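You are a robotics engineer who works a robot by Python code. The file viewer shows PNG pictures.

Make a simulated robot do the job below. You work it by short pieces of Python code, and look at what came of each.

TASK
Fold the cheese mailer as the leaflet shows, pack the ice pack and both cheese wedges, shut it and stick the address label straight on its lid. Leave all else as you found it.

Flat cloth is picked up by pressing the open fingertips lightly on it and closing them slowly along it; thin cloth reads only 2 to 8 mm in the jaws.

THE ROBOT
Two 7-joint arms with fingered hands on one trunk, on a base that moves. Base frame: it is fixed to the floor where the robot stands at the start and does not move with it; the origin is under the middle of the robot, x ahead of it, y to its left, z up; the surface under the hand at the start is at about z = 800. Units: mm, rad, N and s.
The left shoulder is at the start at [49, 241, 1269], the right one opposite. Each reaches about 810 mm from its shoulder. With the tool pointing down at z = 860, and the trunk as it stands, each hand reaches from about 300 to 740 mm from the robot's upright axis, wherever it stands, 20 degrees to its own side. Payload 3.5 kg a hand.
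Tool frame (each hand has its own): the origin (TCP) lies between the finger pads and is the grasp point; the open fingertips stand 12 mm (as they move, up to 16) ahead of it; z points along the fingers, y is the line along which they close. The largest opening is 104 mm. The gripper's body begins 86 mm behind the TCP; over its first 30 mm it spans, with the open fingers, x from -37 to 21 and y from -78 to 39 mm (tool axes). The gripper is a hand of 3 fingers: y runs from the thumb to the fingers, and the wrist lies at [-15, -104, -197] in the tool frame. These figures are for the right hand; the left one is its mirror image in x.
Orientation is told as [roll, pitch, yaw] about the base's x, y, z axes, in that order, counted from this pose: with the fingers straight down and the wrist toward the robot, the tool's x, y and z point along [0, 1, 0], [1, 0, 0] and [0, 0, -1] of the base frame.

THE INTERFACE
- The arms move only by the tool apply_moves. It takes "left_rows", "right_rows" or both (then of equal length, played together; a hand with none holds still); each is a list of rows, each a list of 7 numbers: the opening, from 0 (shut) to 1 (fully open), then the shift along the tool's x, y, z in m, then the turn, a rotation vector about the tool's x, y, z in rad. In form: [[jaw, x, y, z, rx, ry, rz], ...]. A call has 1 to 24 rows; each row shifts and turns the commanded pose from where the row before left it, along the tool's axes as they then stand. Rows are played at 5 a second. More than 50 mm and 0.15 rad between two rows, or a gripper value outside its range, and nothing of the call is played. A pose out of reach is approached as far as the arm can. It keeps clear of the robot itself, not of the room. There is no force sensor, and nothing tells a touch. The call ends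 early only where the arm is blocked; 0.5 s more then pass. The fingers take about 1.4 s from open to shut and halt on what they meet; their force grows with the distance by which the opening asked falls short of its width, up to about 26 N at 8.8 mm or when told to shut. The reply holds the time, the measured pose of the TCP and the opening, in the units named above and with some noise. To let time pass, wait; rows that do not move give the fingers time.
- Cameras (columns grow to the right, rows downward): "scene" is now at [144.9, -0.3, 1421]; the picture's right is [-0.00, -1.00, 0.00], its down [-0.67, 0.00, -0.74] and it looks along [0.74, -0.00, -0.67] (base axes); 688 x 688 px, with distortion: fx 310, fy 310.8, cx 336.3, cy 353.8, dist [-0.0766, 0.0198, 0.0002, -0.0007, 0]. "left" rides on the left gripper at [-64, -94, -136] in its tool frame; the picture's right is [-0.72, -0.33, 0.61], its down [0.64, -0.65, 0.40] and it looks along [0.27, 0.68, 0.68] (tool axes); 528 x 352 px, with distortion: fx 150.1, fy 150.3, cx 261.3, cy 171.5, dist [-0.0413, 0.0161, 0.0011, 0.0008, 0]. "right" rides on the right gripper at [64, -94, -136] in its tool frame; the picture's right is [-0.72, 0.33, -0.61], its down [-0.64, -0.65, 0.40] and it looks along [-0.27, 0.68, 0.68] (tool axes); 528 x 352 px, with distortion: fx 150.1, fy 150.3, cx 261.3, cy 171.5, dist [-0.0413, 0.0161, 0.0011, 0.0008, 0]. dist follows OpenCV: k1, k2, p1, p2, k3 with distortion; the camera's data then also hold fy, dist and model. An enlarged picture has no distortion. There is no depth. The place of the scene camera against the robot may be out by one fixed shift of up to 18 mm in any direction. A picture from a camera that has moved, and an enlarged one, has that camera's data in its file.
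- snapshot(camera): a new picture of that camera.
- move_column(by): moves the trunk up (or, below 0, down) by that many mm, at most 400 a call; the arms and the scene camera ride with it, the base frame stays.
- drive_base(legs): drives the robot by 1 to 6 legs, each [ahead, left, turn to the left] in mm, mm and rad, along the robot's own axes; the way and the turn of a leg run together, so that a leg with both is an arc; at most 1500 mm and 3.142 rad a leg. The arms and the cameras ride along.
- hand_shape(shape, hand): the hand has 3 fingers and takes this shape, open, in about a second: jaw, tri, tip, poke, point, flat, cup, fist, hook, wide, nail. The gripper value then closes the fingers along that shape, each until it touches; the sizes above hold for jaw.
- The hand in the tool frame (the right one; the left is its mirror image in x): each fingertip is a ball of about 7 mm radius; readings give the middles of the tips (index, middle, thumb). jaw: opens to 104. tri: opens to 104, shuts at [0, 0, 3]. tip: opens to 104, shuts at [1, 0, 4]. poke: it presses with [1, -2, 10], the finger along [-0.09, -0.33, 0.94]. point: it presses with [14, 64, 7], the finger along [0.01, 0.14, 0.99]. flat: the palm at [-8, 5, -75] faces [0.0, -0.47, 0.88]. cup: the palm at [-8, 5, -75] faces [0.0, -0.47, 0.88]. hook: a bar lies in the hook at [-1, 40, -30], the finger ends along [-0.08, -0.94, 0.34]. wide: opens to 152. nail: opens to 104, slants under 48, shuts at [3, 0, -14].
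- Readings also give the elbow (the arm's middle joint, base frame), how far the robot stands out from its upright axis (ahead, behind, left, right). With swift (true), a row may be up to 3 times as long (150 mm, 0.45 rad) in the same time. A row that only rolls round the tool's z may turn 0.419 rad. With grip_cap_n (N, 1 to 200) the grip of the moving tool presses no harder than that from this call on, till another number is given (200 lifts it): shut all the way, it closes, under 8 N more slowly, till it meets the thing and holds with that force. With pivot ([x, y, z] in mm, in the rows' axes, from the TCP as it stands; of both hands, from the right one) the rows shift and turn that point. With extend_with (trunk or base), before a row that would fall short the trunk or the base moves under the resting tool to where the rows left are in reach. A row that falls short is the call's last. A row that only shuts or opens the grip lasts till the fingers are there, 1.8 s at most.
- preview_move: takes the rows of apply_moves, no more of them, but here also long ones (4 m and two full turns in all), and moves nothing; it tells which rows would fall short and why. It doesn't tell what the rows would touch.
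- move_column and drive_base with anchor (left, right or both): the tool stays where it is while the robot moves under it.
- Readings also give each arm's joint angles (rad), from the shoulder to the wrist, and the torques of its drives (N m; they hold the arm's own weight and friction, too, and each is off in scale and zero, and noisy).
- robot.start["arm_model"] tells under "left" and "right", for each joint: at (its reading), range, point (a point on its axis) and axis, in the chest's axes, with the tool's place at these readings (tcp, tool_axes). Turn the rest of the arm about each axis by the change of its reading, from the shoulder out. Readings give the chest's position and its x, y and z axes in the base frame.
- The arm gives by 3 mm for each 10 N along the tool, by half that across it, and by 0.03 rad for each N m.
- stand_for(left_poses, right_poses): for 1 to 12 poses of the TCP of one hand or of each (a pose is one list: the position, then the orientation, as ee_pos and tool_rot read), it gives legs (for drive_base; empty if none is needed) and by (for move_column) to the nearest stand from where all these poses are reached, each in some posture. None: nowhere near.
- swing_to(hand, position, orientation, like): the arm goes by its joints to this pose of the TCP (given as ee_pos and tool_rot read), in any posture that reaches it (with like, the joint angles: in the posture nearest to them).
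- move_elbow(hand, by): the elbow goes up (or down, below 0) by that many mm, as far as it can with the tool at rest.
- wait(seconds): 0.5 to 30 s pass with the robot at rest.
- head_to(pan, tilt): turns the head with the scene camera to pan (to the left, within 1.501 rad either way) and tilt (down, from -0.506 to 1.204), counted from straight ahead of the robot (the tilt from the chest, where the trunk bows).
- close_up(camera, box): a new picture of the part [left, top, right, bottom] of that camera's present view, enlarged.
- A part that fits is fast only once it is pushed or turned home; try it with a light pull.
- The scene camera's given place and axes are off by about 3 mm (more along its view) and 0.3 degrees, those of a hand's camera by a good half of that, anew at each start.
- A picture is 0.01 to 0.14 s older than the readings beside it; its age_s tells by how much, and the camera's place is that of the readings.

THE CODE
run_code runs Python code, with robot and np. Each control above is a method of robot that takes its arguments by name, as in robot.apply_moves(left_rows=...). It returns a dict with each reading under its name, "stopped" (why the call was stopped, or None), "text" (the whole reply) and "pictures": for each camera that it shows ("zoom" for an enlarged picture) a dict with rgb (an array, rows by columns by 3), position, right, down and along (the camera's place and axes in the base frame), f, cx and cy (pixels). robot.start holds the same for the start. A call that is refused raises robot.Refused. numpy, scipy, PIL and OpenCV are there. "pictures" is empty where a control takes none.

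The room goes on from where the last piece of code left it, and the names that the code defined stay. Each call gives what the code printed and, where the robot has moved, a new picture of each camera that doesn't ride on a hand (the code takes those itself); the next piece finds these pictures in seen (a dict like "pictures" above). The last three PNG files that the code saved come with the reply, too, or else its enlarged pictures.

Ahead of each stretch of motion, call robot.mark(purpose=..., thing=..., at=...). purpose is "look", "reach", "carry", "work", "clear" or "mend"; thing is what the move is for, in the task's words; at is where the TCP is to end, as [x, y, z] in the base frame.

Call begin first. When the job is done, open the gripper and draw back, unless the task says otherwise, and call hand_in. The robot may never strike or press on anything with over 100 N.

Request:
begin()

```text
The code runs in /workdir/runs/start0.
time: 0.0
left_ee_pos: [411.8, 190.0, 1016.3]
left_tool_rot: [0.0, -0.001, 0.0]
left_finger_gap: 103.5
left_shape: jaw
left_fingertips: [[-6.1, 58.5, 3.1], [11.4, 59.6, 3.5], [0.0, -58.5, 1.3]]
left_joint angles: [0.374, 0.208, -0.257, 2.395, 0.11, -1.995, 0.36]
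left_joint torques: [7.21, 0.36, 1.17, 3.16, -0.22, 0.63, 0.04]
left_elbow: [161.1, 297.5, 994.6]
right_ee_pos: [447.8, -148.7, 1023.7]
right_tool_rot: [0.002, 0.0, 0.001]
right_finger_gap: 103.4
right_shape: jaw
right_fingertips: [[6.3, 58.1, 3.7], [-11.3, 58.5, 4.0], [0.3, -59.0, 2.5]]
right_joint angles: [0.62, 0.344, -0.541, 2.227, 0.251, -1.939, 0.684]
right_joint torques: [10.22, -0.17, 2.43, 3.44, -0.32, 0.48, 0.03]
right_elbow: [219.2, -327.4, 1033.0]
trunk travel left (down, up): [-365.0, 389.0]
robot x, y, heading: [1.4, -0.8, 0.002]
stands out: [525.0, 240.0, 356.0, 398.0]
chest position: [29.0, 0.8, 1270.8]
chest axes: [[0.9967, 0.0, -0.0814], [0.0, 1.0, 0.0], [0.0814, 0.0, 0.9967]]
head pan, tilt: [-0.002, 0.731]
at 0 s; pictures: scene
```

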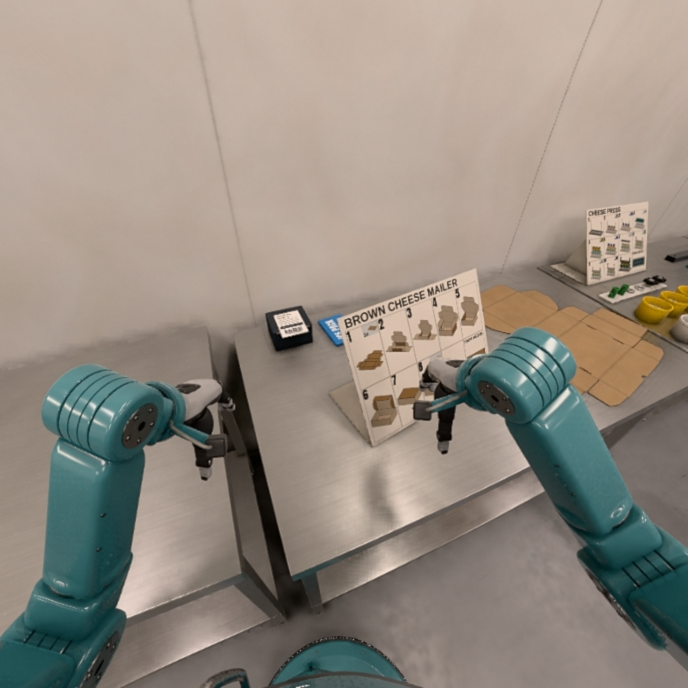

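```python
import os, json
from PIL import Image
print(robot.start.keys())
print(json.dumps(robot.start['arm_model'],default=str))
r=robot.close_up(camera='scene',box=[325,260,505,450])
p=r['pictures']['zoom']; print({k:v for k,v in p.items() if k!='rgb'}, p['rgb'].shape)
r=robot.close_up(camera='scene',box=[460,250,688,430])
```

```text
dict_keys(['stopped', 'text', 'time', 'left_ee_pos', 'left_tool_rot', 'left_finger_gap', 'left_shape', 'left_fingertips', 'left_joint angles', 'left_joint torques', 'left_elbow', 'right_ee_pos', 'right_tool_rot', 'right_finger_gap', 'right_shape', 'right_fingertips', 'right_joint angles', 'right_joint torques', 'right_elbow', 'trunk travel left (down, up)', 'robot x, y, heading', 'stands out', 'chest position', 'chest axes', 'head pan, tilt', 'pictures', 'arm_model'])
{"left": {"at": [0.37298, 0.20804, -0.25691, 2.39459, 0.10908, -1.99526, 0.35954], "range": [[-1.15192, 2.96706], [-0.40143, 2.56563], [-2.56563, 2.56563], [0.03491, 2.51327], [-2.86234, 2.86234], [-2.00713, 2.00713], [-3.00197, 3.00197]], "point": [[20.0, 173.5, 0.0], [20.0, 240.5, 0.0], [52.3, 259.2, -82.4], [154.0, 295.7, -266.1], [212.7, 265.9, -199.5], [281.5, 205.2, -33.9], [318.0, 205.2, -75.0]], "axis": [[0.0, -1.0, 0.0], [0.9312, 0.0, 0.3644], [-0.3566, -0.2065, 0.9112], [-0.1639, -0.9463, -0.2786], [-0.3634, 0.3205, -0.8748], [-0.2628, -0.9361, -0.2338], [-0.6648, 0.0001, 0.747]], "slides": [false, false, false, false, false, false, false], "tcp": [401.6, 190.1, -222.0], "tool_axes": [[0.0, 1.0, -0.0001], [0.9967, 0.0, 0.0814], [0.0814, -0.0001, -0.9967]]}, "right": {"at": [0.61889, 0.34453, -0.54035, 2.22634, 0.25203, -1.93924, 0.68382], "range": [[-1.15192, 2.96706], [-0.40143, 2.56563], [-2.56563, 2.56563], [0.03491, 2.51327], [-2.86234, 2.86234], [-2.00713, 2.00713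], [-3.00197, 3.00197]], "point": [[20.0, -173.5, 0.0], [20.0, -240.5, 0.0], [69.4, -271.1, -69.4], [207.7, -328.5, -221.0], [260.9, -275.2, -165.4], [317.8, -163.5, -23.6], [354.4, -163.5, -64.7]], "axis": [[0.0, -1.0, 0.0], [-0.8145, 0.0, -0.5802], [0.5461, -0.3378, -0.7666], [0.2509, -0.8071, 0.5344], [0.3008, 0.5897, 0.7495], [0.4725, -0.7748, 0.4201], [0.6645, 0.0001, -0.7473]], "slides": [false, false, false, false, false, false, false], "tcp": [437.9, -148.4, -211.7], "tool_axes": [[-0.0005, 1.0, -0.0003], [0.9967, 0.0005, 0.081], [0.081, -0.0003, -0.9967]]}}
{'position': array([ 1.449e+02, -3.000e-01,  1.421e+03]), 'right': array([-0.0025, -1.    ,  0.    ]), 'down': array([-0.6683,  0.0017, -0.7439]), 'along': array([ 0.7439, -0.0019, -0.6683]), 'f': 1092.9, 'cx': 57.5, 'cy': 339.7, 'age_s': 0.042} (688, 688, 3)
at 0 s; pictures: 002_zoom.png, 003_zoom.png
```

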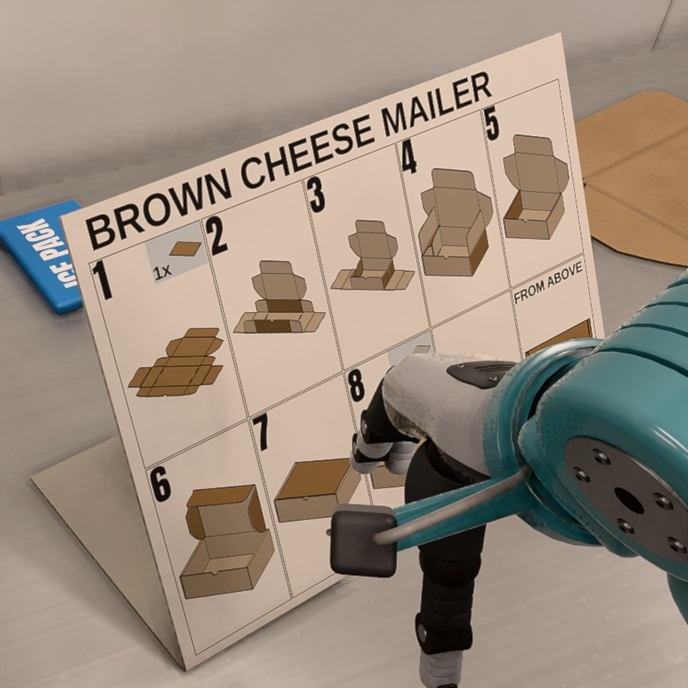

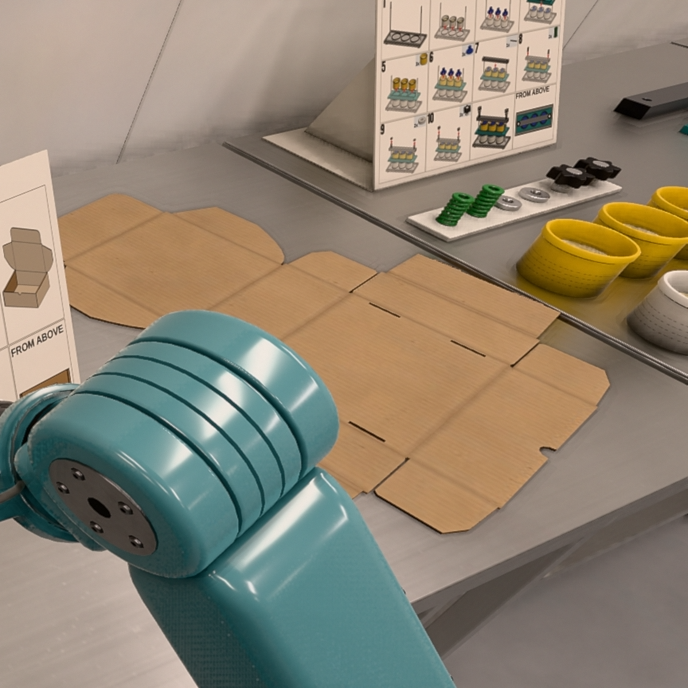

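```python
ims=[]
for box in ([345,320,415,385],[395,300,490,370],[355,365,490,445]):
    r=robot.close_up(camera='scene',box=box)
```

```text
at 0 s; pictures: 004_zoom.png, 005_zoom.png, 006_zoom.png
```

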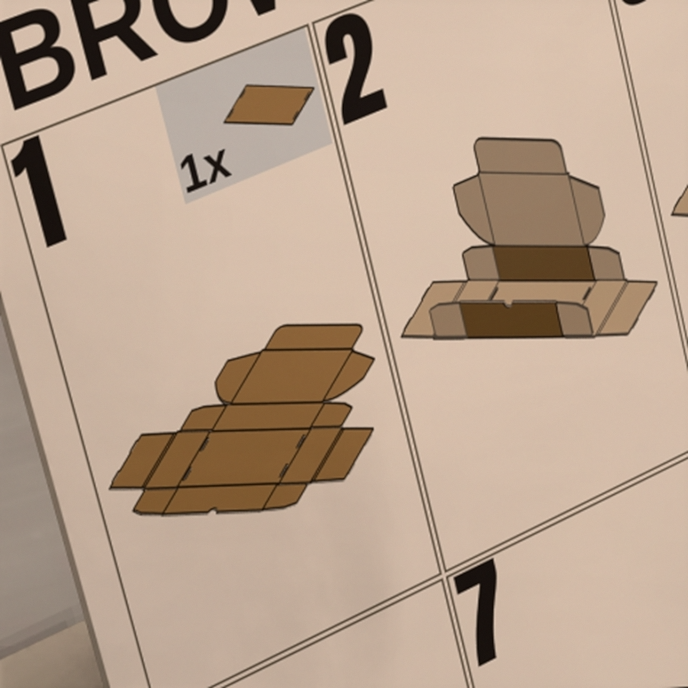

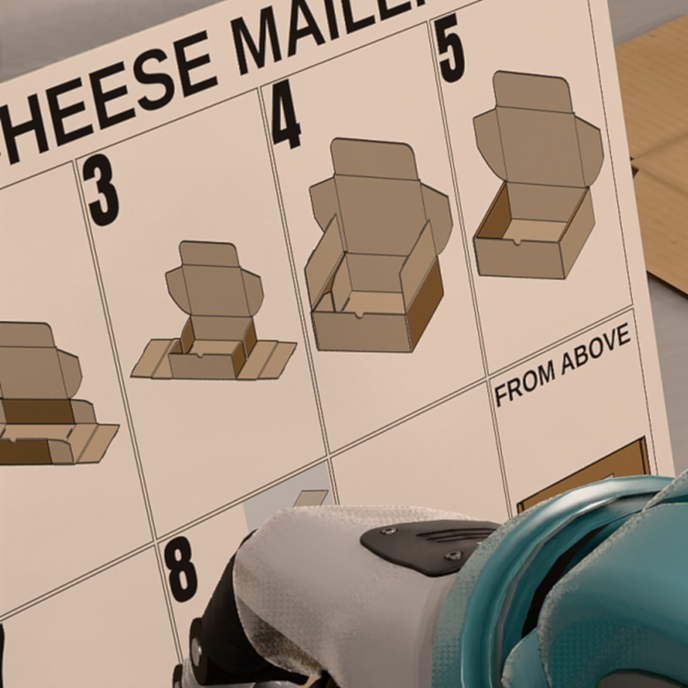

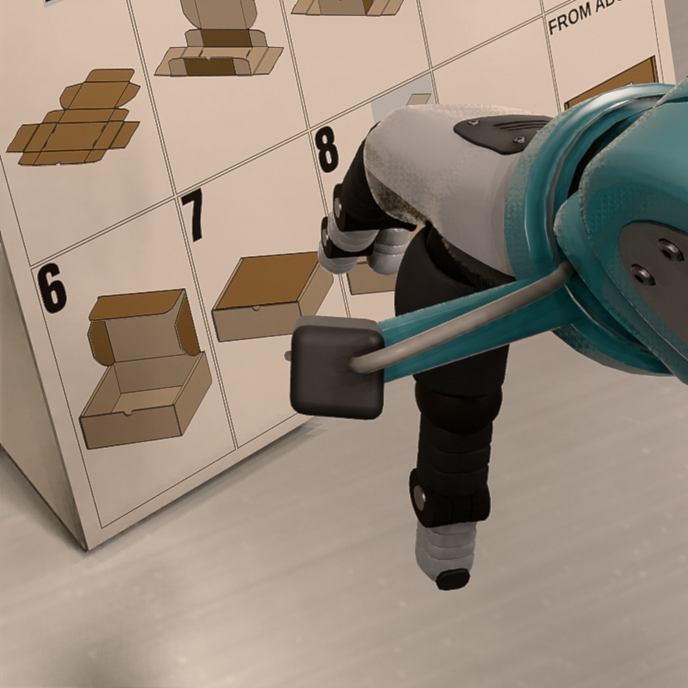

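```python
for c in ('left','right'):
    r=robot.snapshot(camera=c)
    p=r['pictures'][c]
    Image.fromarray(p['rgb']).resize((1056,704),Image.LANCZOS).save(f'{c}.png')
    print({k:v for k,v in p.items() if k!='rgb'})
```

```text
{'position': array([ 317. ,  126.9, 1152.6]), 'right': array([-0.3256, -0.7188, -0.6142]), 'down': array([-0.6529,  0.6408, -0.4039]), 'along': array([ 0.6839,  0.2695, -0.678 ]), 'f': 150.1, 'cx': 261.3, 'cy': 171.5, 'fy': 150.3, 'dist': array([-0.0413,  0.0161,  0.0011,  0.0008,  0.    ]), 'model': 'radial', 'age_s': 0.053}
{'position': array([ 356.4,  -83.3, 1159.6]), 'right': array([ 0.3262, -0.719 ,  0.6136]), 'down': array([-0.6524, -0.641 , -0.4044]), 'along': array([ 0.6842, -0.2684, -0.6782]), 'f': 150.1, 'cx': 261.3, 'cy': 171.5, 'fy': 150.3, 'dist': array([-0.0413,  0.0161,  0.0011,  0.0008,  0.    ]), 'model': 'radial', 'age_s': 0.03}
at 0 s; pictures: left.png, right.png
```

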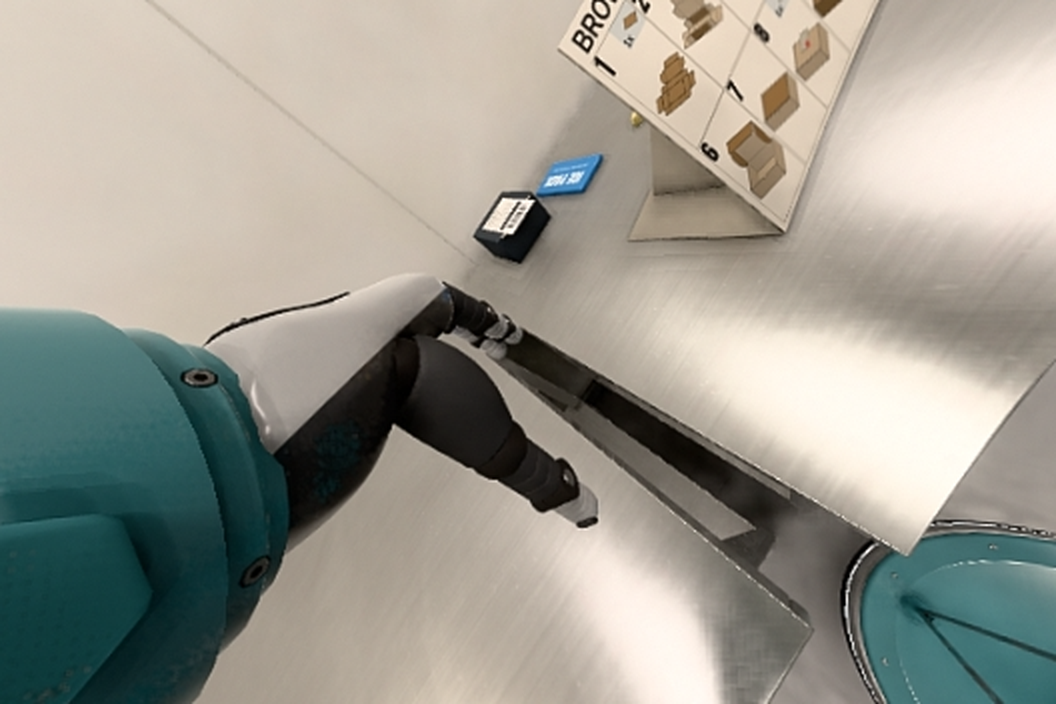

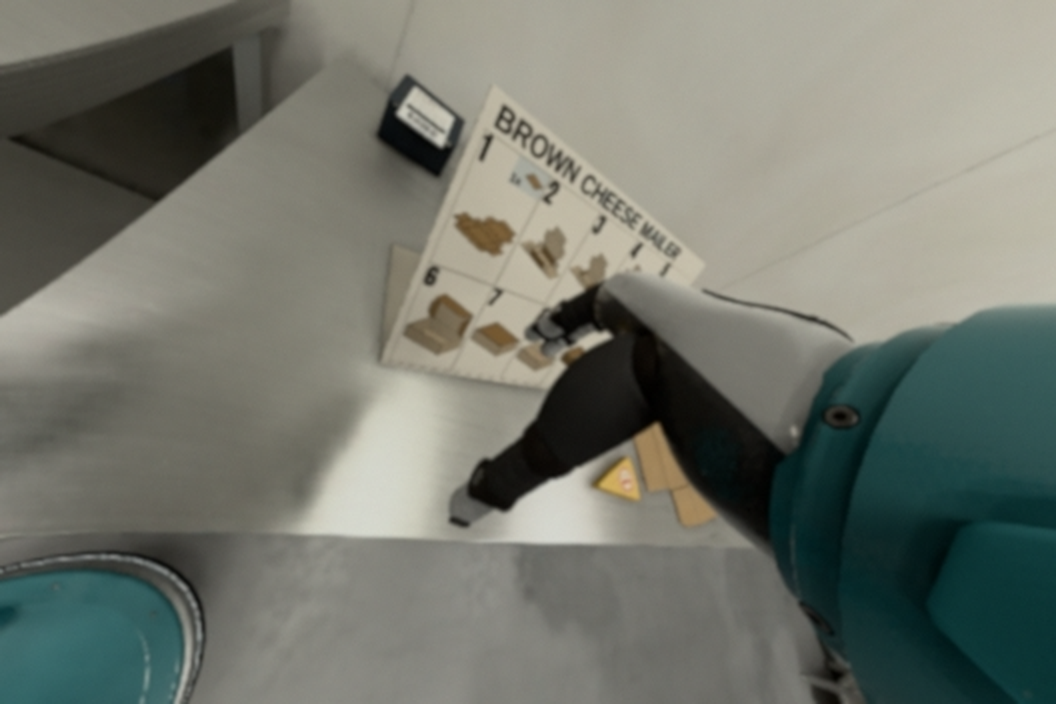

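```python
import cv2
from scipy.spatial.transform import Rotation as Rot
np.set_printoptions(precision=1,suppress=True,linewidth=150)
def ray(p,u,v):
    fx=p['f']; fy=p.get('fy',fx)
    if 'dist' in p and p['dist'] is not None:
        K=np.array([[fx,0,p['cx']],[0,fy,p['cy']],[0,0,1.]])
        x,y=cv2.undistortPointsIter(np.array([[[u,v]]],float),K,np.array(p['dist'],float),None,None,(3,100,1e-9))[0,0]
    else: x=(u-p['cx'])/fx; y=(v-p['cy'])/fy
    d=np.array(p['along'])+x*np.array(p['right'])+y*np.array(p['down'])
    return np.array(p['position'],float),d/np.linalg.norm(d)
def hit(p,u,v,z=800):
    o,d=ray(p,u,v); return o+d*(z-o[2])/d[2]
def proj(p,P):
    P=np.atleast_2d(np.array(P,float))-np.array(p['position'])
    c=np.stack([P@np.array(p['right']),P@np.array(p['down']),P@np.array(p['along'])],1)
    fx=p['f']; fy=p.get('fy',fx)
    x=c[:,0]/c[:,2]; y=c[:,1]/c[:,2]
    if 'dist' in p and p['dist'] is not None:
        k1,k2,p1,p2,k3=p['dist']; r2=x*x+y*y; s=1+k1*r2+k2*r2**2+k3*r2**3
        x,y=x*s+2*p1*x*y+p2*(r2+2*x*x), y*s+p1*(r2+2*y*y)+2*p2*x*y
    return np.stack([fx*x+p['cx'],fy*y+p['cy']],1)
def tri(*obs):
    A=np.zeros((3,3)); b=np.zeros(3); R=[]
    for p,u,v in obs:
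        o,d=ray(p,u,v); M=np.eye(3)-np.outer(d,d); A+=M; b+=M@o; R.append((o,M))
    X=np.linalg.solve(A,b)
    return X,[round(float(np.linalg.norm(M@(X-o))),1) for o,M in R]
S0=robot.snapshot(camera='scene')['pictures']['scene']
L0=robot.snapshot(camera='left')['pictures']['left']
R0=robot.snapshot(camera='right')['pictures']['right']
print('table corner',tri((S0,291,575),(L0,907/2,553/2)))
print('leaflet corner',tri((S0,373.5,446),(L0,783/2,233/2),(R0,382/2,363/2)))
print('leaflet top',tri((S0,338,318),(L0,558/2,46/2),(R0,494/2,86/2)))
print('leaflet top r',tri((S0,476,269),(R0,705/2,266/2)))
for n,(u,v) in dict(tc=(291,575),edge=(528,467),edge2=(686,390),back=(235,337),leaf=(373.5,446),leafb=(329,393),label=(290,348),ice=(335,345),bl1=(610,406),bl2=(663,355),bl3=(503,285),seam=(537,267),seam2=(686,351)).items():
    print(n,hit(S0,u,v))
print('wedge',hit(R0,620/2,482/2,815))
print('wedge2',hit(L0,635/2,118/2,815))
```

```text
table corner (array([276.2,  80.8, 777.3]), [1.9, 1.9])
leaflet corner (array([531.3, -78.9, 794.2]), [8.3, 1.7, 6.9])
leaflet top (array([ 651.1,    2. , 1065.1]), [7.5, 4.9, 3.2])
leaflet top r (array([ 866.6, -353.3, 1064.7]), [6.0, 6.0])
tc [272.7  76.5 800. ]
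edge [ 465.  -421.4  800. ]
edge2 [ 680.9 -993.9  800. ]
back [917.6 323.5 800. ]
leaf [524.  -85.6 800. ]
leafb [682.3  17.5 800. ]
label [863.1 139.8 800. ]
ice [876.8   1.9 800. ]
bl1 [ 628.3 -726.5  800. ]
bl2 [  828.2 -1048.2   800. ]
bl3 [1257.4 -690.   800. ]
seam [1429.1 -926.   800. ]
seam2 [  847.4 -1145.1   800. ]
wedge [ 608.1 -498.8  815. ]
wedge2 [ 910.2 -151.1  815. ]
at 0 s; pictures: none, as the robot has not moved
```

```python
robot.mark(purpose='look',thing='cheese mailer blank',at=[448,-149,1024])
r=robot.head_to(pan=-0.95,tilt=0.75)
print(r['text'])
```

```text
time: 1.6
left_ee_pos: [411.8, 190.0, 1016.3]
left_tool_rot: [0.0, -0.001, 0.0]
left_finger_gap: 103.5
left_shape: jaw
left_fingertips: [[-6.1, 58.5, 3.1], [11.4, 59.6, 3.5], [0.0, -58.5, 1.3]]
left_joint angles: [0.374, 0.208, -0.257, 2.395, 0.11, -1.995, 0.36]
left_joint torques: [7.17, 0.25, 1.18, 2.94, -0.2, 0.63, 0.08]
left_elbow: [161.1, 297.5, 994.6]
right_ee_pos: [447.8, -148.7, 1023.7]
right_tool_rot: [0.002, 0.0, 0.001]
right_finger_gap: 103.4
right_shape: jaw
right_fingertips: [[6.3, 58.1, 3.7], [-11.3, 58.5, 4.0], [0.3, -59.0, 2.5]]
right_joint angles: [0.62, 0.344, -0.541, 2.227, 0.251, -1.939, 0.684]
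right_joint torques: [9.79, -0.11, 2.65, 3.14, -0.36, 0.45, 0.06]
right_elbow: [219.2, -327.4, 1033.0]
trunk travel left (down, up): [-365.0, 389.0]
robot x, y, heading: [1.4, -0.8, 0.002]
stands out: [525.0, 240.0, 356.0, 398.0]
chest position: [29.0, 0.8, 1270.8]
chest axes: [[0.9967, 0.0, -0.0814], [0.0, 1.0, 0.0], [0.0814, 0.0, 0.9967]]
head pan, tilt: [-0.948, 0.749]
at 2 s; pictures: scene
```

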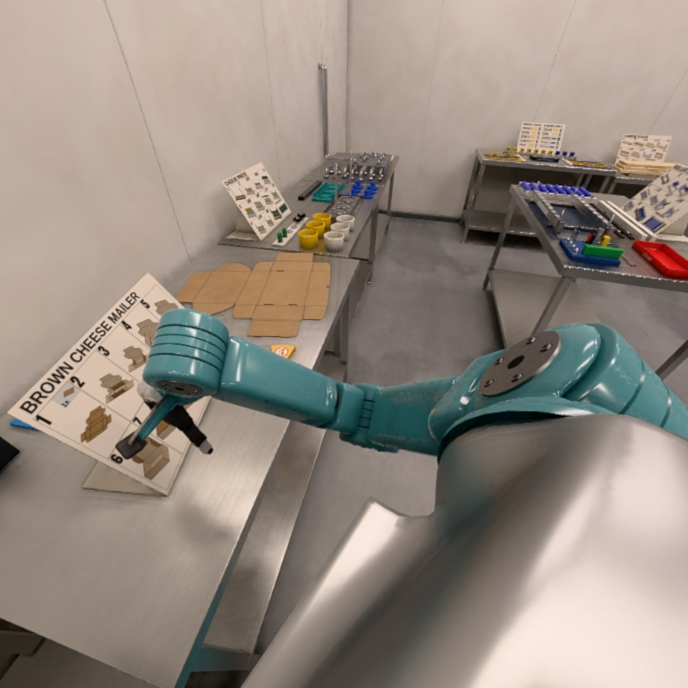

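```python
S1=seen['scene']
print({k:v for k,v in S1.items() if k!='rgb'})
def rectify(p,o,ex,ey,W,H,s,name=None,grid=50):
    # image right = ex, image up = ey ; o = centre; s mm/px
    o=np.array(o,float); ex=np.array(ex,float); ey=np.array(ey,float)
    U,V=np.meshgrid((np.arange(W)-W/2)*s,(H/2-np.arange(H))*s)
    P=o+U[...,None]*ex+V[...,None]*ey
    uv=proj(p,P.reshape(-1,3)).reshape(H,W,2).astype(np.float32)
    dep=(P-np.array(p['position']))@np.array(p['along'])
    im=cv2.remap(np.ascontiguousarray(p['rgb']),uv[...,0],uv[...,1],cv2.INTER_CUBIC)
    im[dep<=0]=0
    if grid:
        ov=im.copy()
        for g in np.arange(-2000,2001,grid):
            x=int(round(W/2+g/s)); y=int(round(H/2-g/s))
            if 0<=x<W: cv2.line(ov,(x,0),(x,H),(0,0,255),1); cv2.putText(im,str(g),(x+2,12),0,0.4,(0,0,255),1); cv2.putText(ov,str(g),(x+2,12),0,0.4,(0,0,255),1)
            if 0<=y<H: cv2.line(ov,(0,y),(W,y),(0,0,255),1); cv2.putText(im,str(g),(2,y-2),0,0.4,(0,0,255),1); cv2.putText(ov,str(g),(2,y-2),0,0.4,(0,0,255),1)
        im=cv2.addWeighted(im,0.7,ov,0.3,0)
    if name: Image.fromarray(im).save(name)
    return im
Z1=robot.close_up(camera='scene',box=[170,210,370,410])['pictures']['zoom']
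h=0.364
_=rectify(Z1,[850,-750,790],[np.sin(h),-np.cos(h),0],[np.cos(h),np.sin(h),0],900,900,1.0,'top.png')
Image.fromarray(Z1['rgb']).save('z1.png')
for n,(u,v) in dict(a=(563,266),b=(512,186),c=(688,280)).items(): print(n,hit(S1,u,v,790))
for n,(u,v) in dict(a=(487,290),).items(): print(n,hit(S1,u,v,0))
```

```text
{'position': array([ 103.9,  -78.1, 1419.4]), 'right': array([-0.8, -0.6,  0. ]), 'down': array([-0.4,  0.6, -0.7]), 'along': array([ 0.4, -0.6, -0.7]), 'f': 310.0, 'cx': 336.3, 'cy': 353.8, 'fy': 310.8, 'dist': array([-0.1,  0. ,  0. , -0. ,  0. ]), 'model': 'radial', 'age_s': 0.043}
a [   -0.7 -1709.7   790. ]
b [  502.5 -3024.2   790. ]
c [ -491.3 -1930.1   790. ]
a [  390.9 -2771.      0. ]
at 2 s; pictures: top.png, z1.png
```

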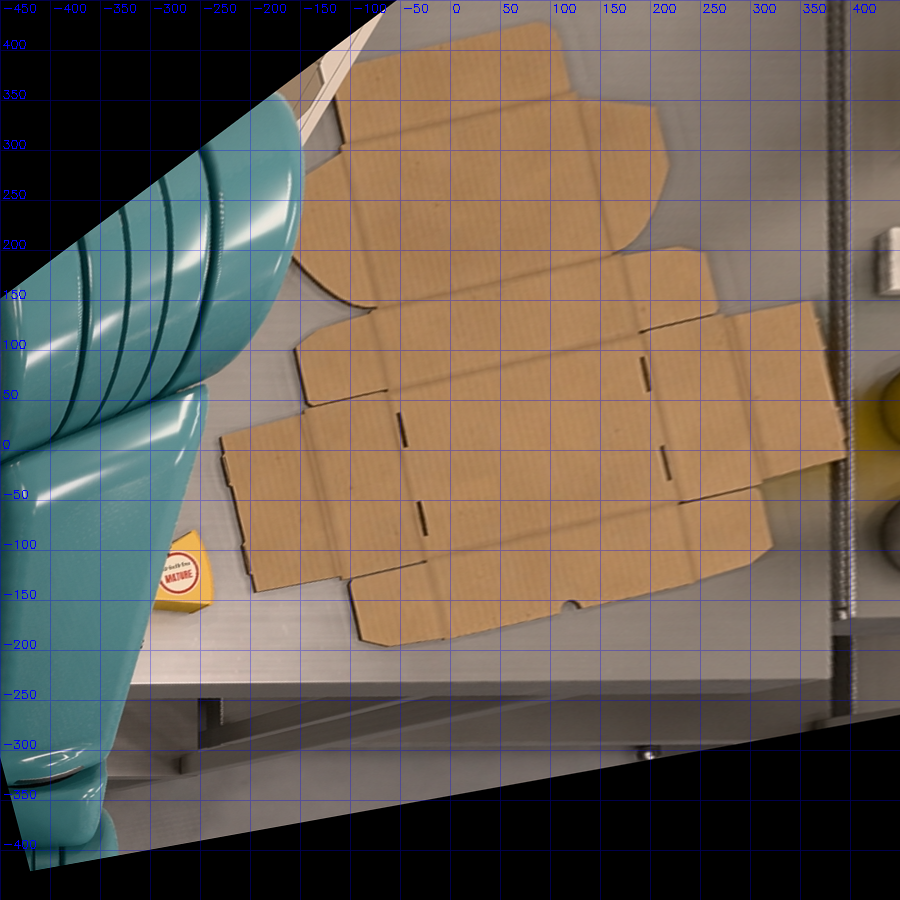

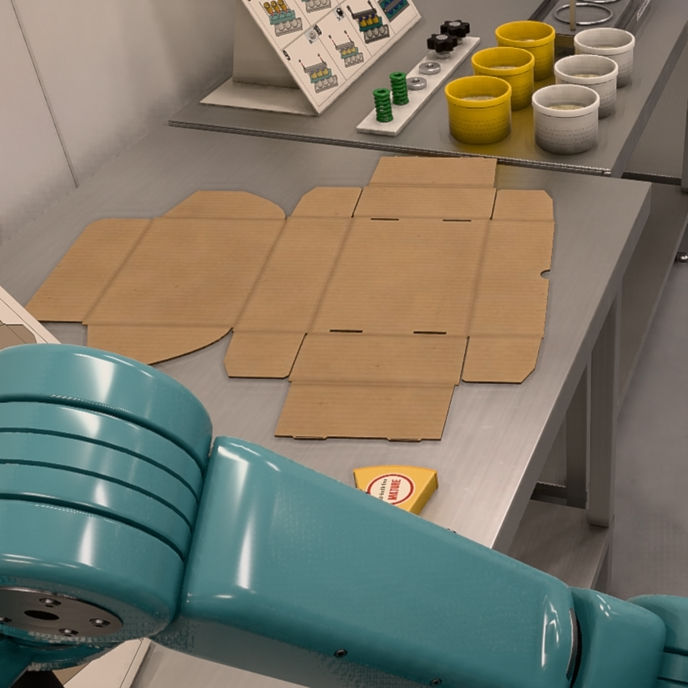

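```python
hb=0.364+np.arctan2(58,255)
C=np.array([883.4,-829.3]); tgt=C-535*np.array([np.cos(hb),np.sin(hb)])
d=tgt-np.array([1.4,-0.8]); th=hb-0.002
L=np.linalg.norm(d)*(th/2)/np.sin(th/2); a=np.arctan2(d[1],d[0])-0.002-th/2
leg=[float(L*np.cos(a)),float(L*np.sin(a)),float(th)]
print(hb,tgt,leg)
robot.mark(purpose='reach',thing='cheese mailer blank',at=[float(tgt[0]+448*np.cos(hb)+149*np.sin(hb)),float(tgt[1]+448*np.sin(hb)-149*np.cos(hb)),1024])
r=robot.drive_base(legs=[leg]); print(r['stopped'])
r=robot.head_to(pan=0.0,tilt=0.9)
print(r['text'])
```

```text
0.5876460926644337 [  438.1 -1125.9] [92.29393421146945, -1220.8397312521724, 0.5856460926644337]
None
time: 9.5
left_ee_pos: [667.1, -745.9, 1016.2]
left_tool_rot: [0.0, 0.0, 0.565]
left_finger_gap: 103.5
left_shape: jaw
left_fingertips: [[-6.1, 58.5, 3.1], [11.4, 59.6, 3.5], [0.0, -58.5, 1.3]]
left_joint angles: [0.374, 0.208, -0.257, 2.395, 0.11, -1.995, 0.36]
left_joint torques: [7.06, 0.19, 1.15, 3.04, -0.21, 0.63, 0.07]
left_elbow: [398.1, -788.4, 990.4]
right_ee_pos: [878.2, -1012.3, 1024.4]
right_tool_rot: [-0.001, 0.001, 0.563]
right_finger_gap: 103.4
right_shape: jaw
right_fingertips: [[6.3, 58.1, 3.7], [-11.3, 58.5, 4.0], [0.3, -59.0, 2.5]]
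right_joint angles: [0.62, 0.344, -0.541, 2.227, 0.251, -1.939, 0.684]
right_joint torques: [10.19, 0.38, 2.5, 3.78, -0.38, 0.47, 0.01]
right_elbow: [779.5, -1286.5, 1036.2]
trunk travel left (down, up): [-365.0, 389.0]
robot x, y, heading: [419.7, -1126.7, 0.564]
stands out: [525.0, 240.0, 356.0, 398.0]
chest position: [445.2, -1110.2, 1271.7]
chest axes: [[0.8427, 0.5321, -0.0814], [-0.5339, 0.8455, 0.0], [0.0688, 0.0435, 0.9967]]
head pan, tilt: [0.0, 0.902]
at 9 s; pictures: scene
```

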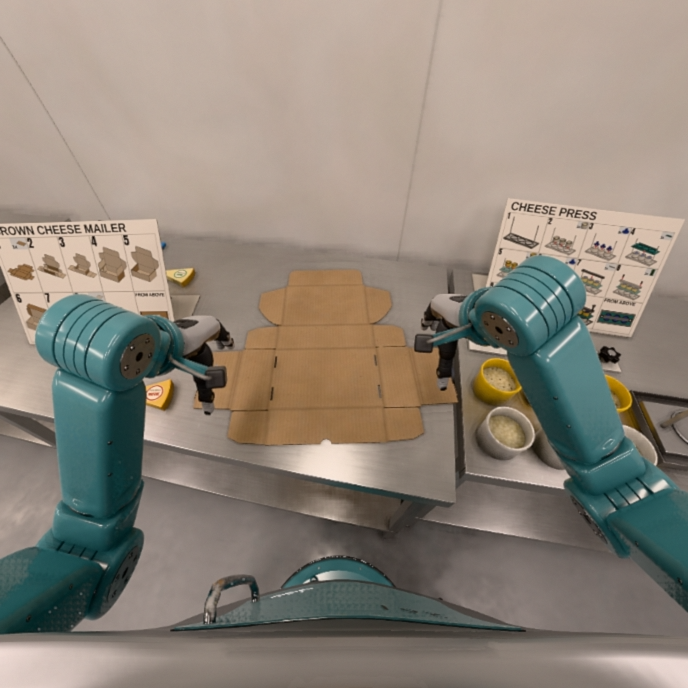

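```python
np.set_printoptions(precision=2,suppress=True,linewidth=150)
S2=seen['scene']; last=r
Z2=robot.close_up(camera='scene',box=[185,220,470,505])['pictures']['zoom']
Image.fromarray(Z2['rgb']).save('z2.png')
L2=robot.snapshot(camera='left')['pictures']['left']; R2=robot.snapshot(camera='right')['pictures']['right']
Image.fromarray(L2['rgb']).resize((1056,704),Image.LANCZOS).save('left.png')
Image.fromarray(R2['rgb']).resize((1056,704),Image.LANCZOS).save('right.png')
```

```text
at 9 s; pictures: z2.png, left.png, right.png
```

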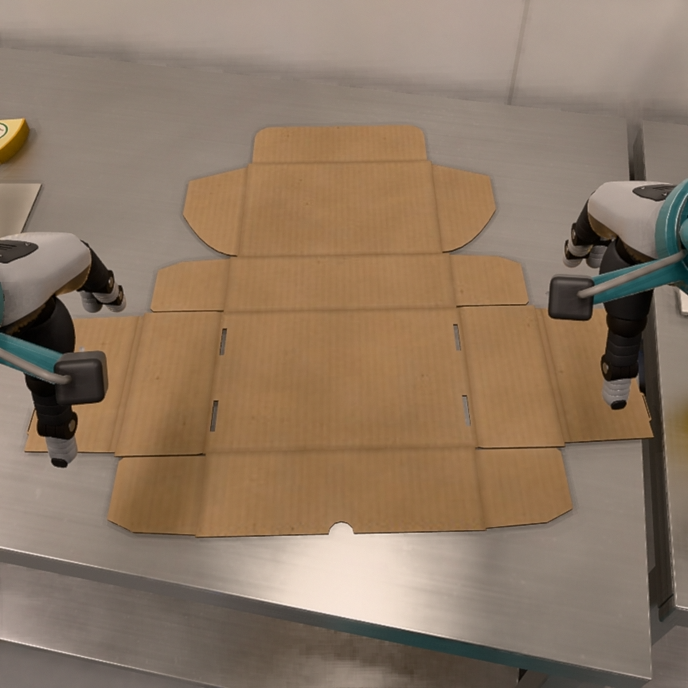

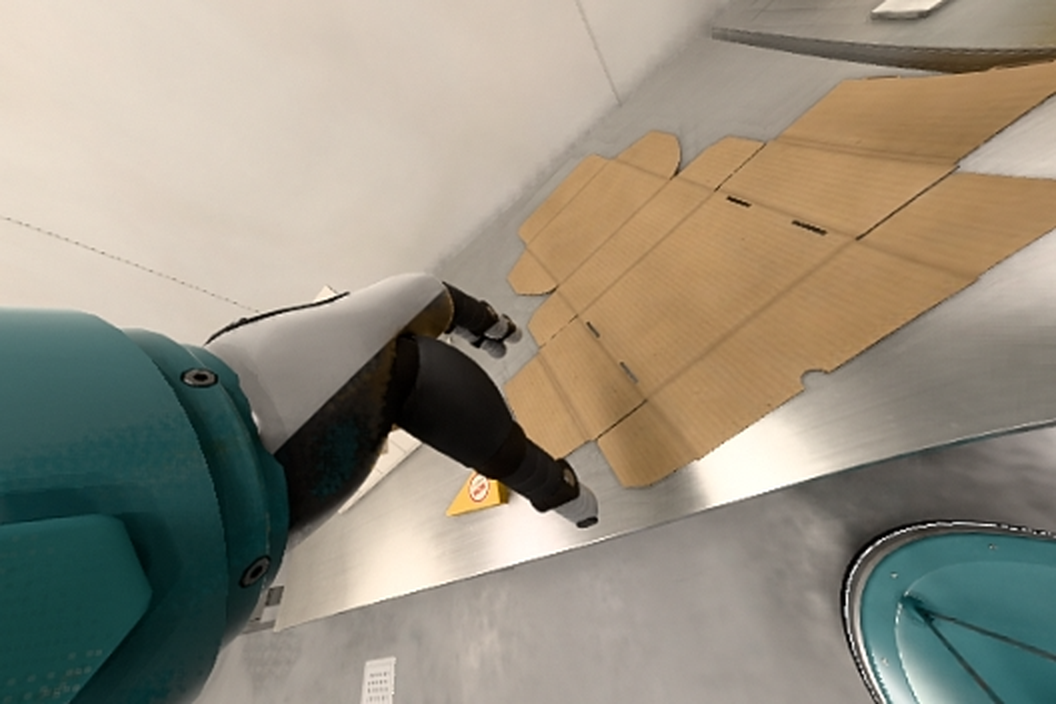

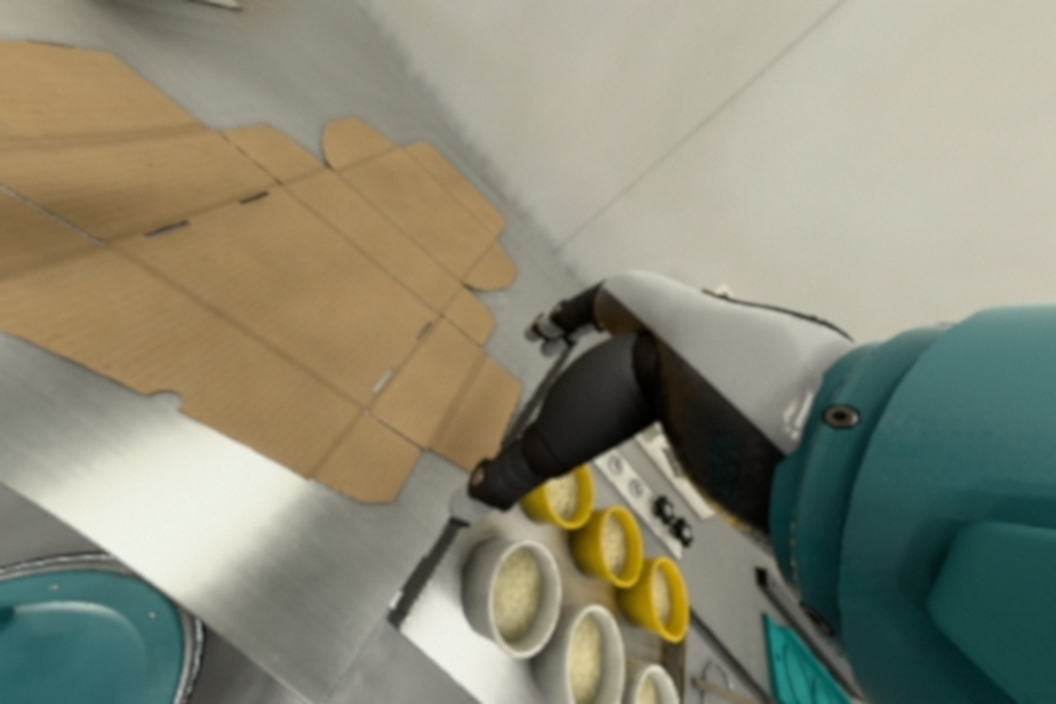

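```python
def zoom(cam,box,name=None):
    p=robot.close_up(camera=cam,box=[int(b) for b in box])['pictures']['zoom']
    if name: Image.fromarray(p['rgb']).save(name)
    return p
def zoom_at(cam,pic,P,half,name=None):
    u,v=proj(pic,P)[0]; H,W=pic['rgb'].shape[:2]
    hw=half*W/H
    l=min(max(u-hw,0),W-2*hw); t=min(max(v-half,0),H-2*half)
    return zoom(cam,[l,t,l+2*hw,t+2*half],name)
ZL=zoom('left',[270,70,450,210],'zl.png'); ZR=zoom('right',[40,75,240,215],'zr.png'); ZS=zoom('scene',[255,325,405,455],'zs.png')
print(ZL['rgb'].shape,ZR['rgb'].shape,ZS['rgb'].shape)
```

```text
(354, 528, 3) (354, 528, 3) (688, 688, 3)
at 9 s; pictures: zl.png, zr.png, zs.png
```

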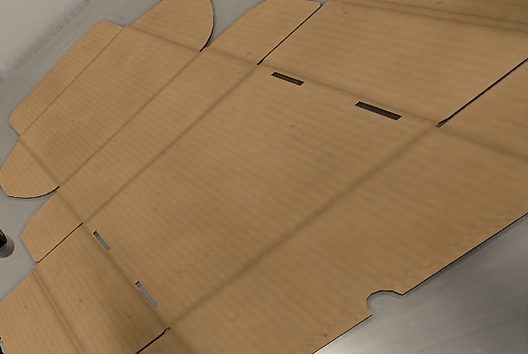

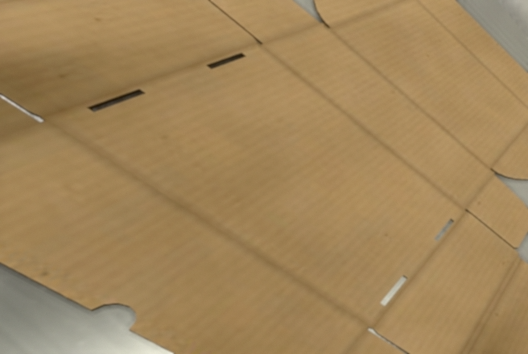

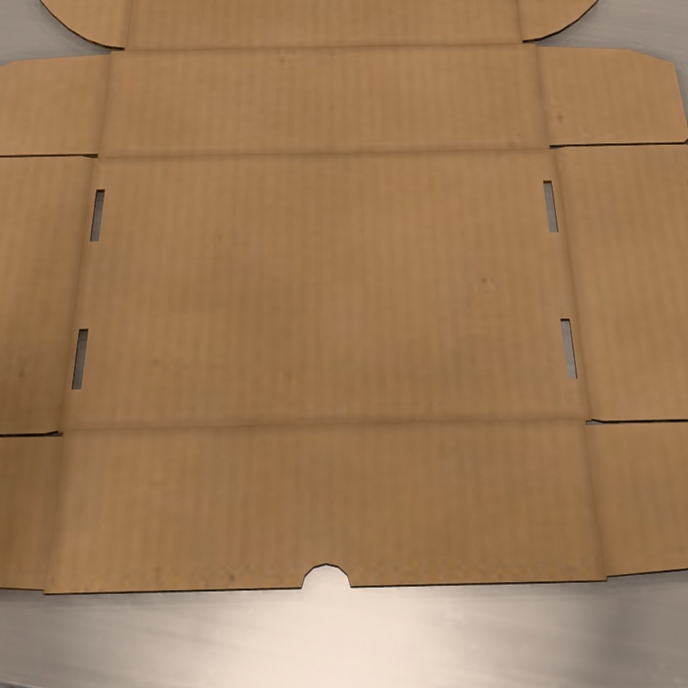

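```python
obsL=dict(fl=(147,294),bl=(101.5,240.5),fr=(378,110.5),br=(287.5,78.5))
obsR=dict(fl=(116.5,100),bl=(226,61),fr=(393.5,290.5),br=(444.5,229))
obsS=dict(fl=(80,359),bl=(97.5,215.5),fr=(568.5,348.5),br=(550.5,206.5))
T={}
for k in obsL:
    X,e=tri((ZL,*obsL[k]),(ZR,*obsR[k])); T[k]=X
    print(k,X,e,'scene at that z',hit(ZS,*obsS[k],X[2]),'all',tri((ZL,*obsL[k]),(ZR,*obsR[k]),(ZS,*obsS[k])))
print(np.linalg.norm(T['fl']-T['fr']),np.linalg.norm(T['bl']-T['br']))
ZA=zoom('scene',[190,350,250,410],'za.png'); ZB=zoom('scene',[405,345,465,405],'zb.png'); ZC=zoom('scene',[190,325,250,385],'zc.png')
```

```text
fl [ 765.94 -724.86  803.66] [1.8, 1.8] scene at that z [ 761.61 -738.56  803.66] all (array([ 765.29, -728.52,  801.79]), [2.8, 5.7, 8.2])
bl [ 840.53 -674.36  802.3 ] [1.4, 1.4] scene at that z [ 836.25 -688.47  802.3 ] all (array([ 838.75, -680.03,  803.45]), [3.7, 4.9, 7.9])
fr [ 901.21 -927.46  802.93] [0.8, 0.8] scene at that z [ 896.86 -940.38  802.93] all (array([ 904.92, -931.04,  794.2 ]), [2.4, 6.0, 7.7])
br [ 976.4  -877.5   802.56] [1.4, 1.4] scene at that z [ 971.24 -891.07  802.56] all (array([ 979.45, -880.74,  796.33]), [2.3, 6.3, 8.5])
243.6119856420251 244.39354281415413
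at 9 s; pictures: za.png, zb.png, zc.png
```

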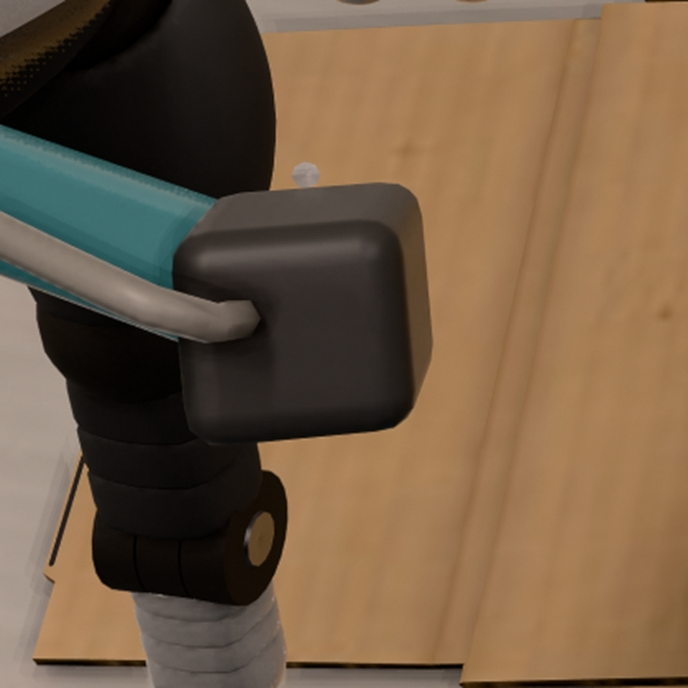

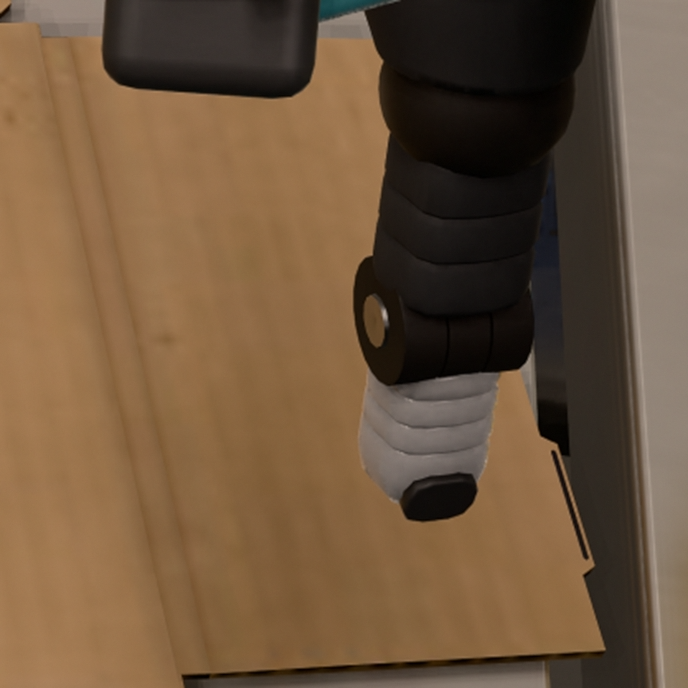

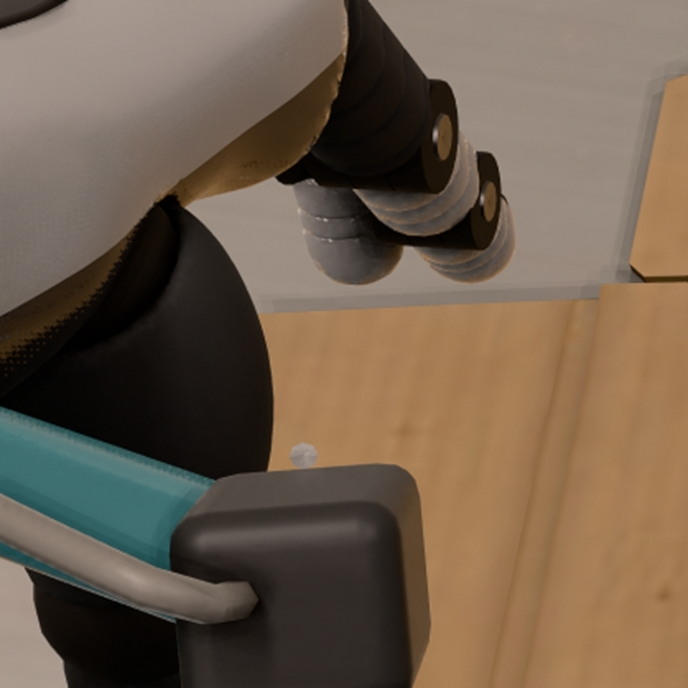

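```python
from scipy.optimize import least_squares
def head_of(r): return r['robot x, y, heading'][2]
def Rz(a): return Rot.from_euler('z',a).as_matrix()
hd=head_of(last)
def shifted(p,s,hd):
    q=dict(p); q['position']=np.array(p['position'])+Rz(hd)@s; return q
def res(s):
    out=[]
    for k in T: 
        o,d=ray(shifted(ZS,s,hd),*obsS[k]); v=T[k]-o; out+=list(v-d*(v@d))
    o,d=ray(shifted(ZA,s,hd),305,174); v=np.array(last['left_ee_pos'])-o; out+=list(2*(v-d*(v@d)))
    return out
f=least_squares(res,np.zeros(3)); print(f.x,np.array(res(f.x)))
SH=f.x
cen=np.mean(list(T.values()),0)
ey=(T['fl']+T['bl']-T['fr']-T['br']); hb=np.arctan2(ey[1],ey[0])-np.pi/2
print(cen,hb)
ex=np.array([np.cos(hb),np.sin(hb),0]); ey=np.array([-np.sin(hb),np.cos(hb),0])
q=shifted(Z2,SH,hd)
_=rectify(q,np.array([cen[0],cen[1],802.8])+120*ex,-ey,ex,1100,1100,0.6,'plan.png',grid=0)
```

```text
[ 10.6    9.1  -12.59] [ 3.53  4.9   3.91  3.92  5.26  5.16  5.65  1.25  3.64  6.4   2.19  5.24 -9.75 -6.8  -8.98]
[ 871.02 -801.04  802.86] 0.5890861005124304
at 9 s; pictures: plan.png
```

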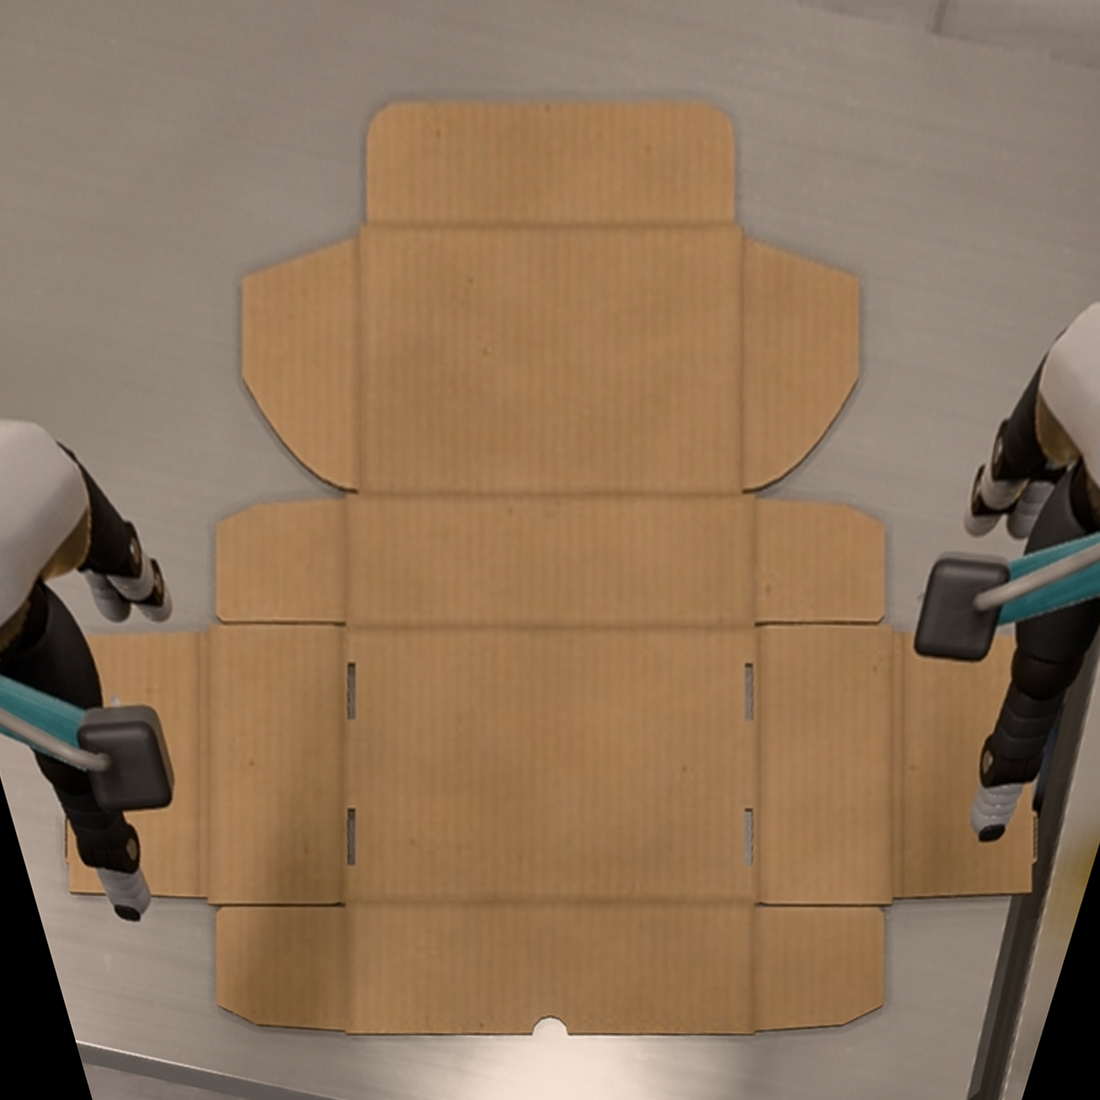

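```python
R0m=np.array([[0,1,0],[1,0,0],[0,0,-1.]]).T
def Rtool(rpy): return Rot.from_euler('xyz',rpy).as_matrix()@R0m
def tips(r,h): return np.array(r[h+'_ee_pos'])+np.array(r[h+'_fingertips'])@Rtool(r[h+'_tool_rot']).T
def res(s):
    out=[]
    for k in T: 
        o,d=ray(shifted(ZS,s,hd),*obsS[k]); v=T[k]-o; out+=list(v-d*(v@d))
    return out
f=least_squares(res,np.zeros(3)); print(f.x,np.array(res(f.x)))
SH=f.x
ims=[]
for box,h in (([185,320,255,420],'left'),([405,305,475,400],'right')):
    z=zoom('scene',box); im=z['rgb'].copy()
    for P in tips(last,h):
        for s,c in ((SH,(255,0,0)),(np.zeros(3),(0,0,255))):
            q=shifted(z,s,hd); u,v=proj(q,P)[0]; dep=(P-q['position'])@q['along']
            cv2.circle(im,(int(u),int(v)),int(7*q['f']/dep),c,1)
    ims.append(im)
Image.fromarray(np.hstack(ims)).save('tips.png')
q=shifted(Z2,SH,hd)
_=rectify(q,np.array([cen[0],cen[1],802.8])+120*ex,-ey,ex,1100,1100,0.6,'plan.png',grid=0)
```

```text
[9.61 8.97 2.17] [ 0.18 -0.14 -0.   -0.13  0.09 -0.01 -0.2  -0.18 -0.15  0.14  0.22  0.16]
at 9 s; pictures: tips.png, plan.png
```

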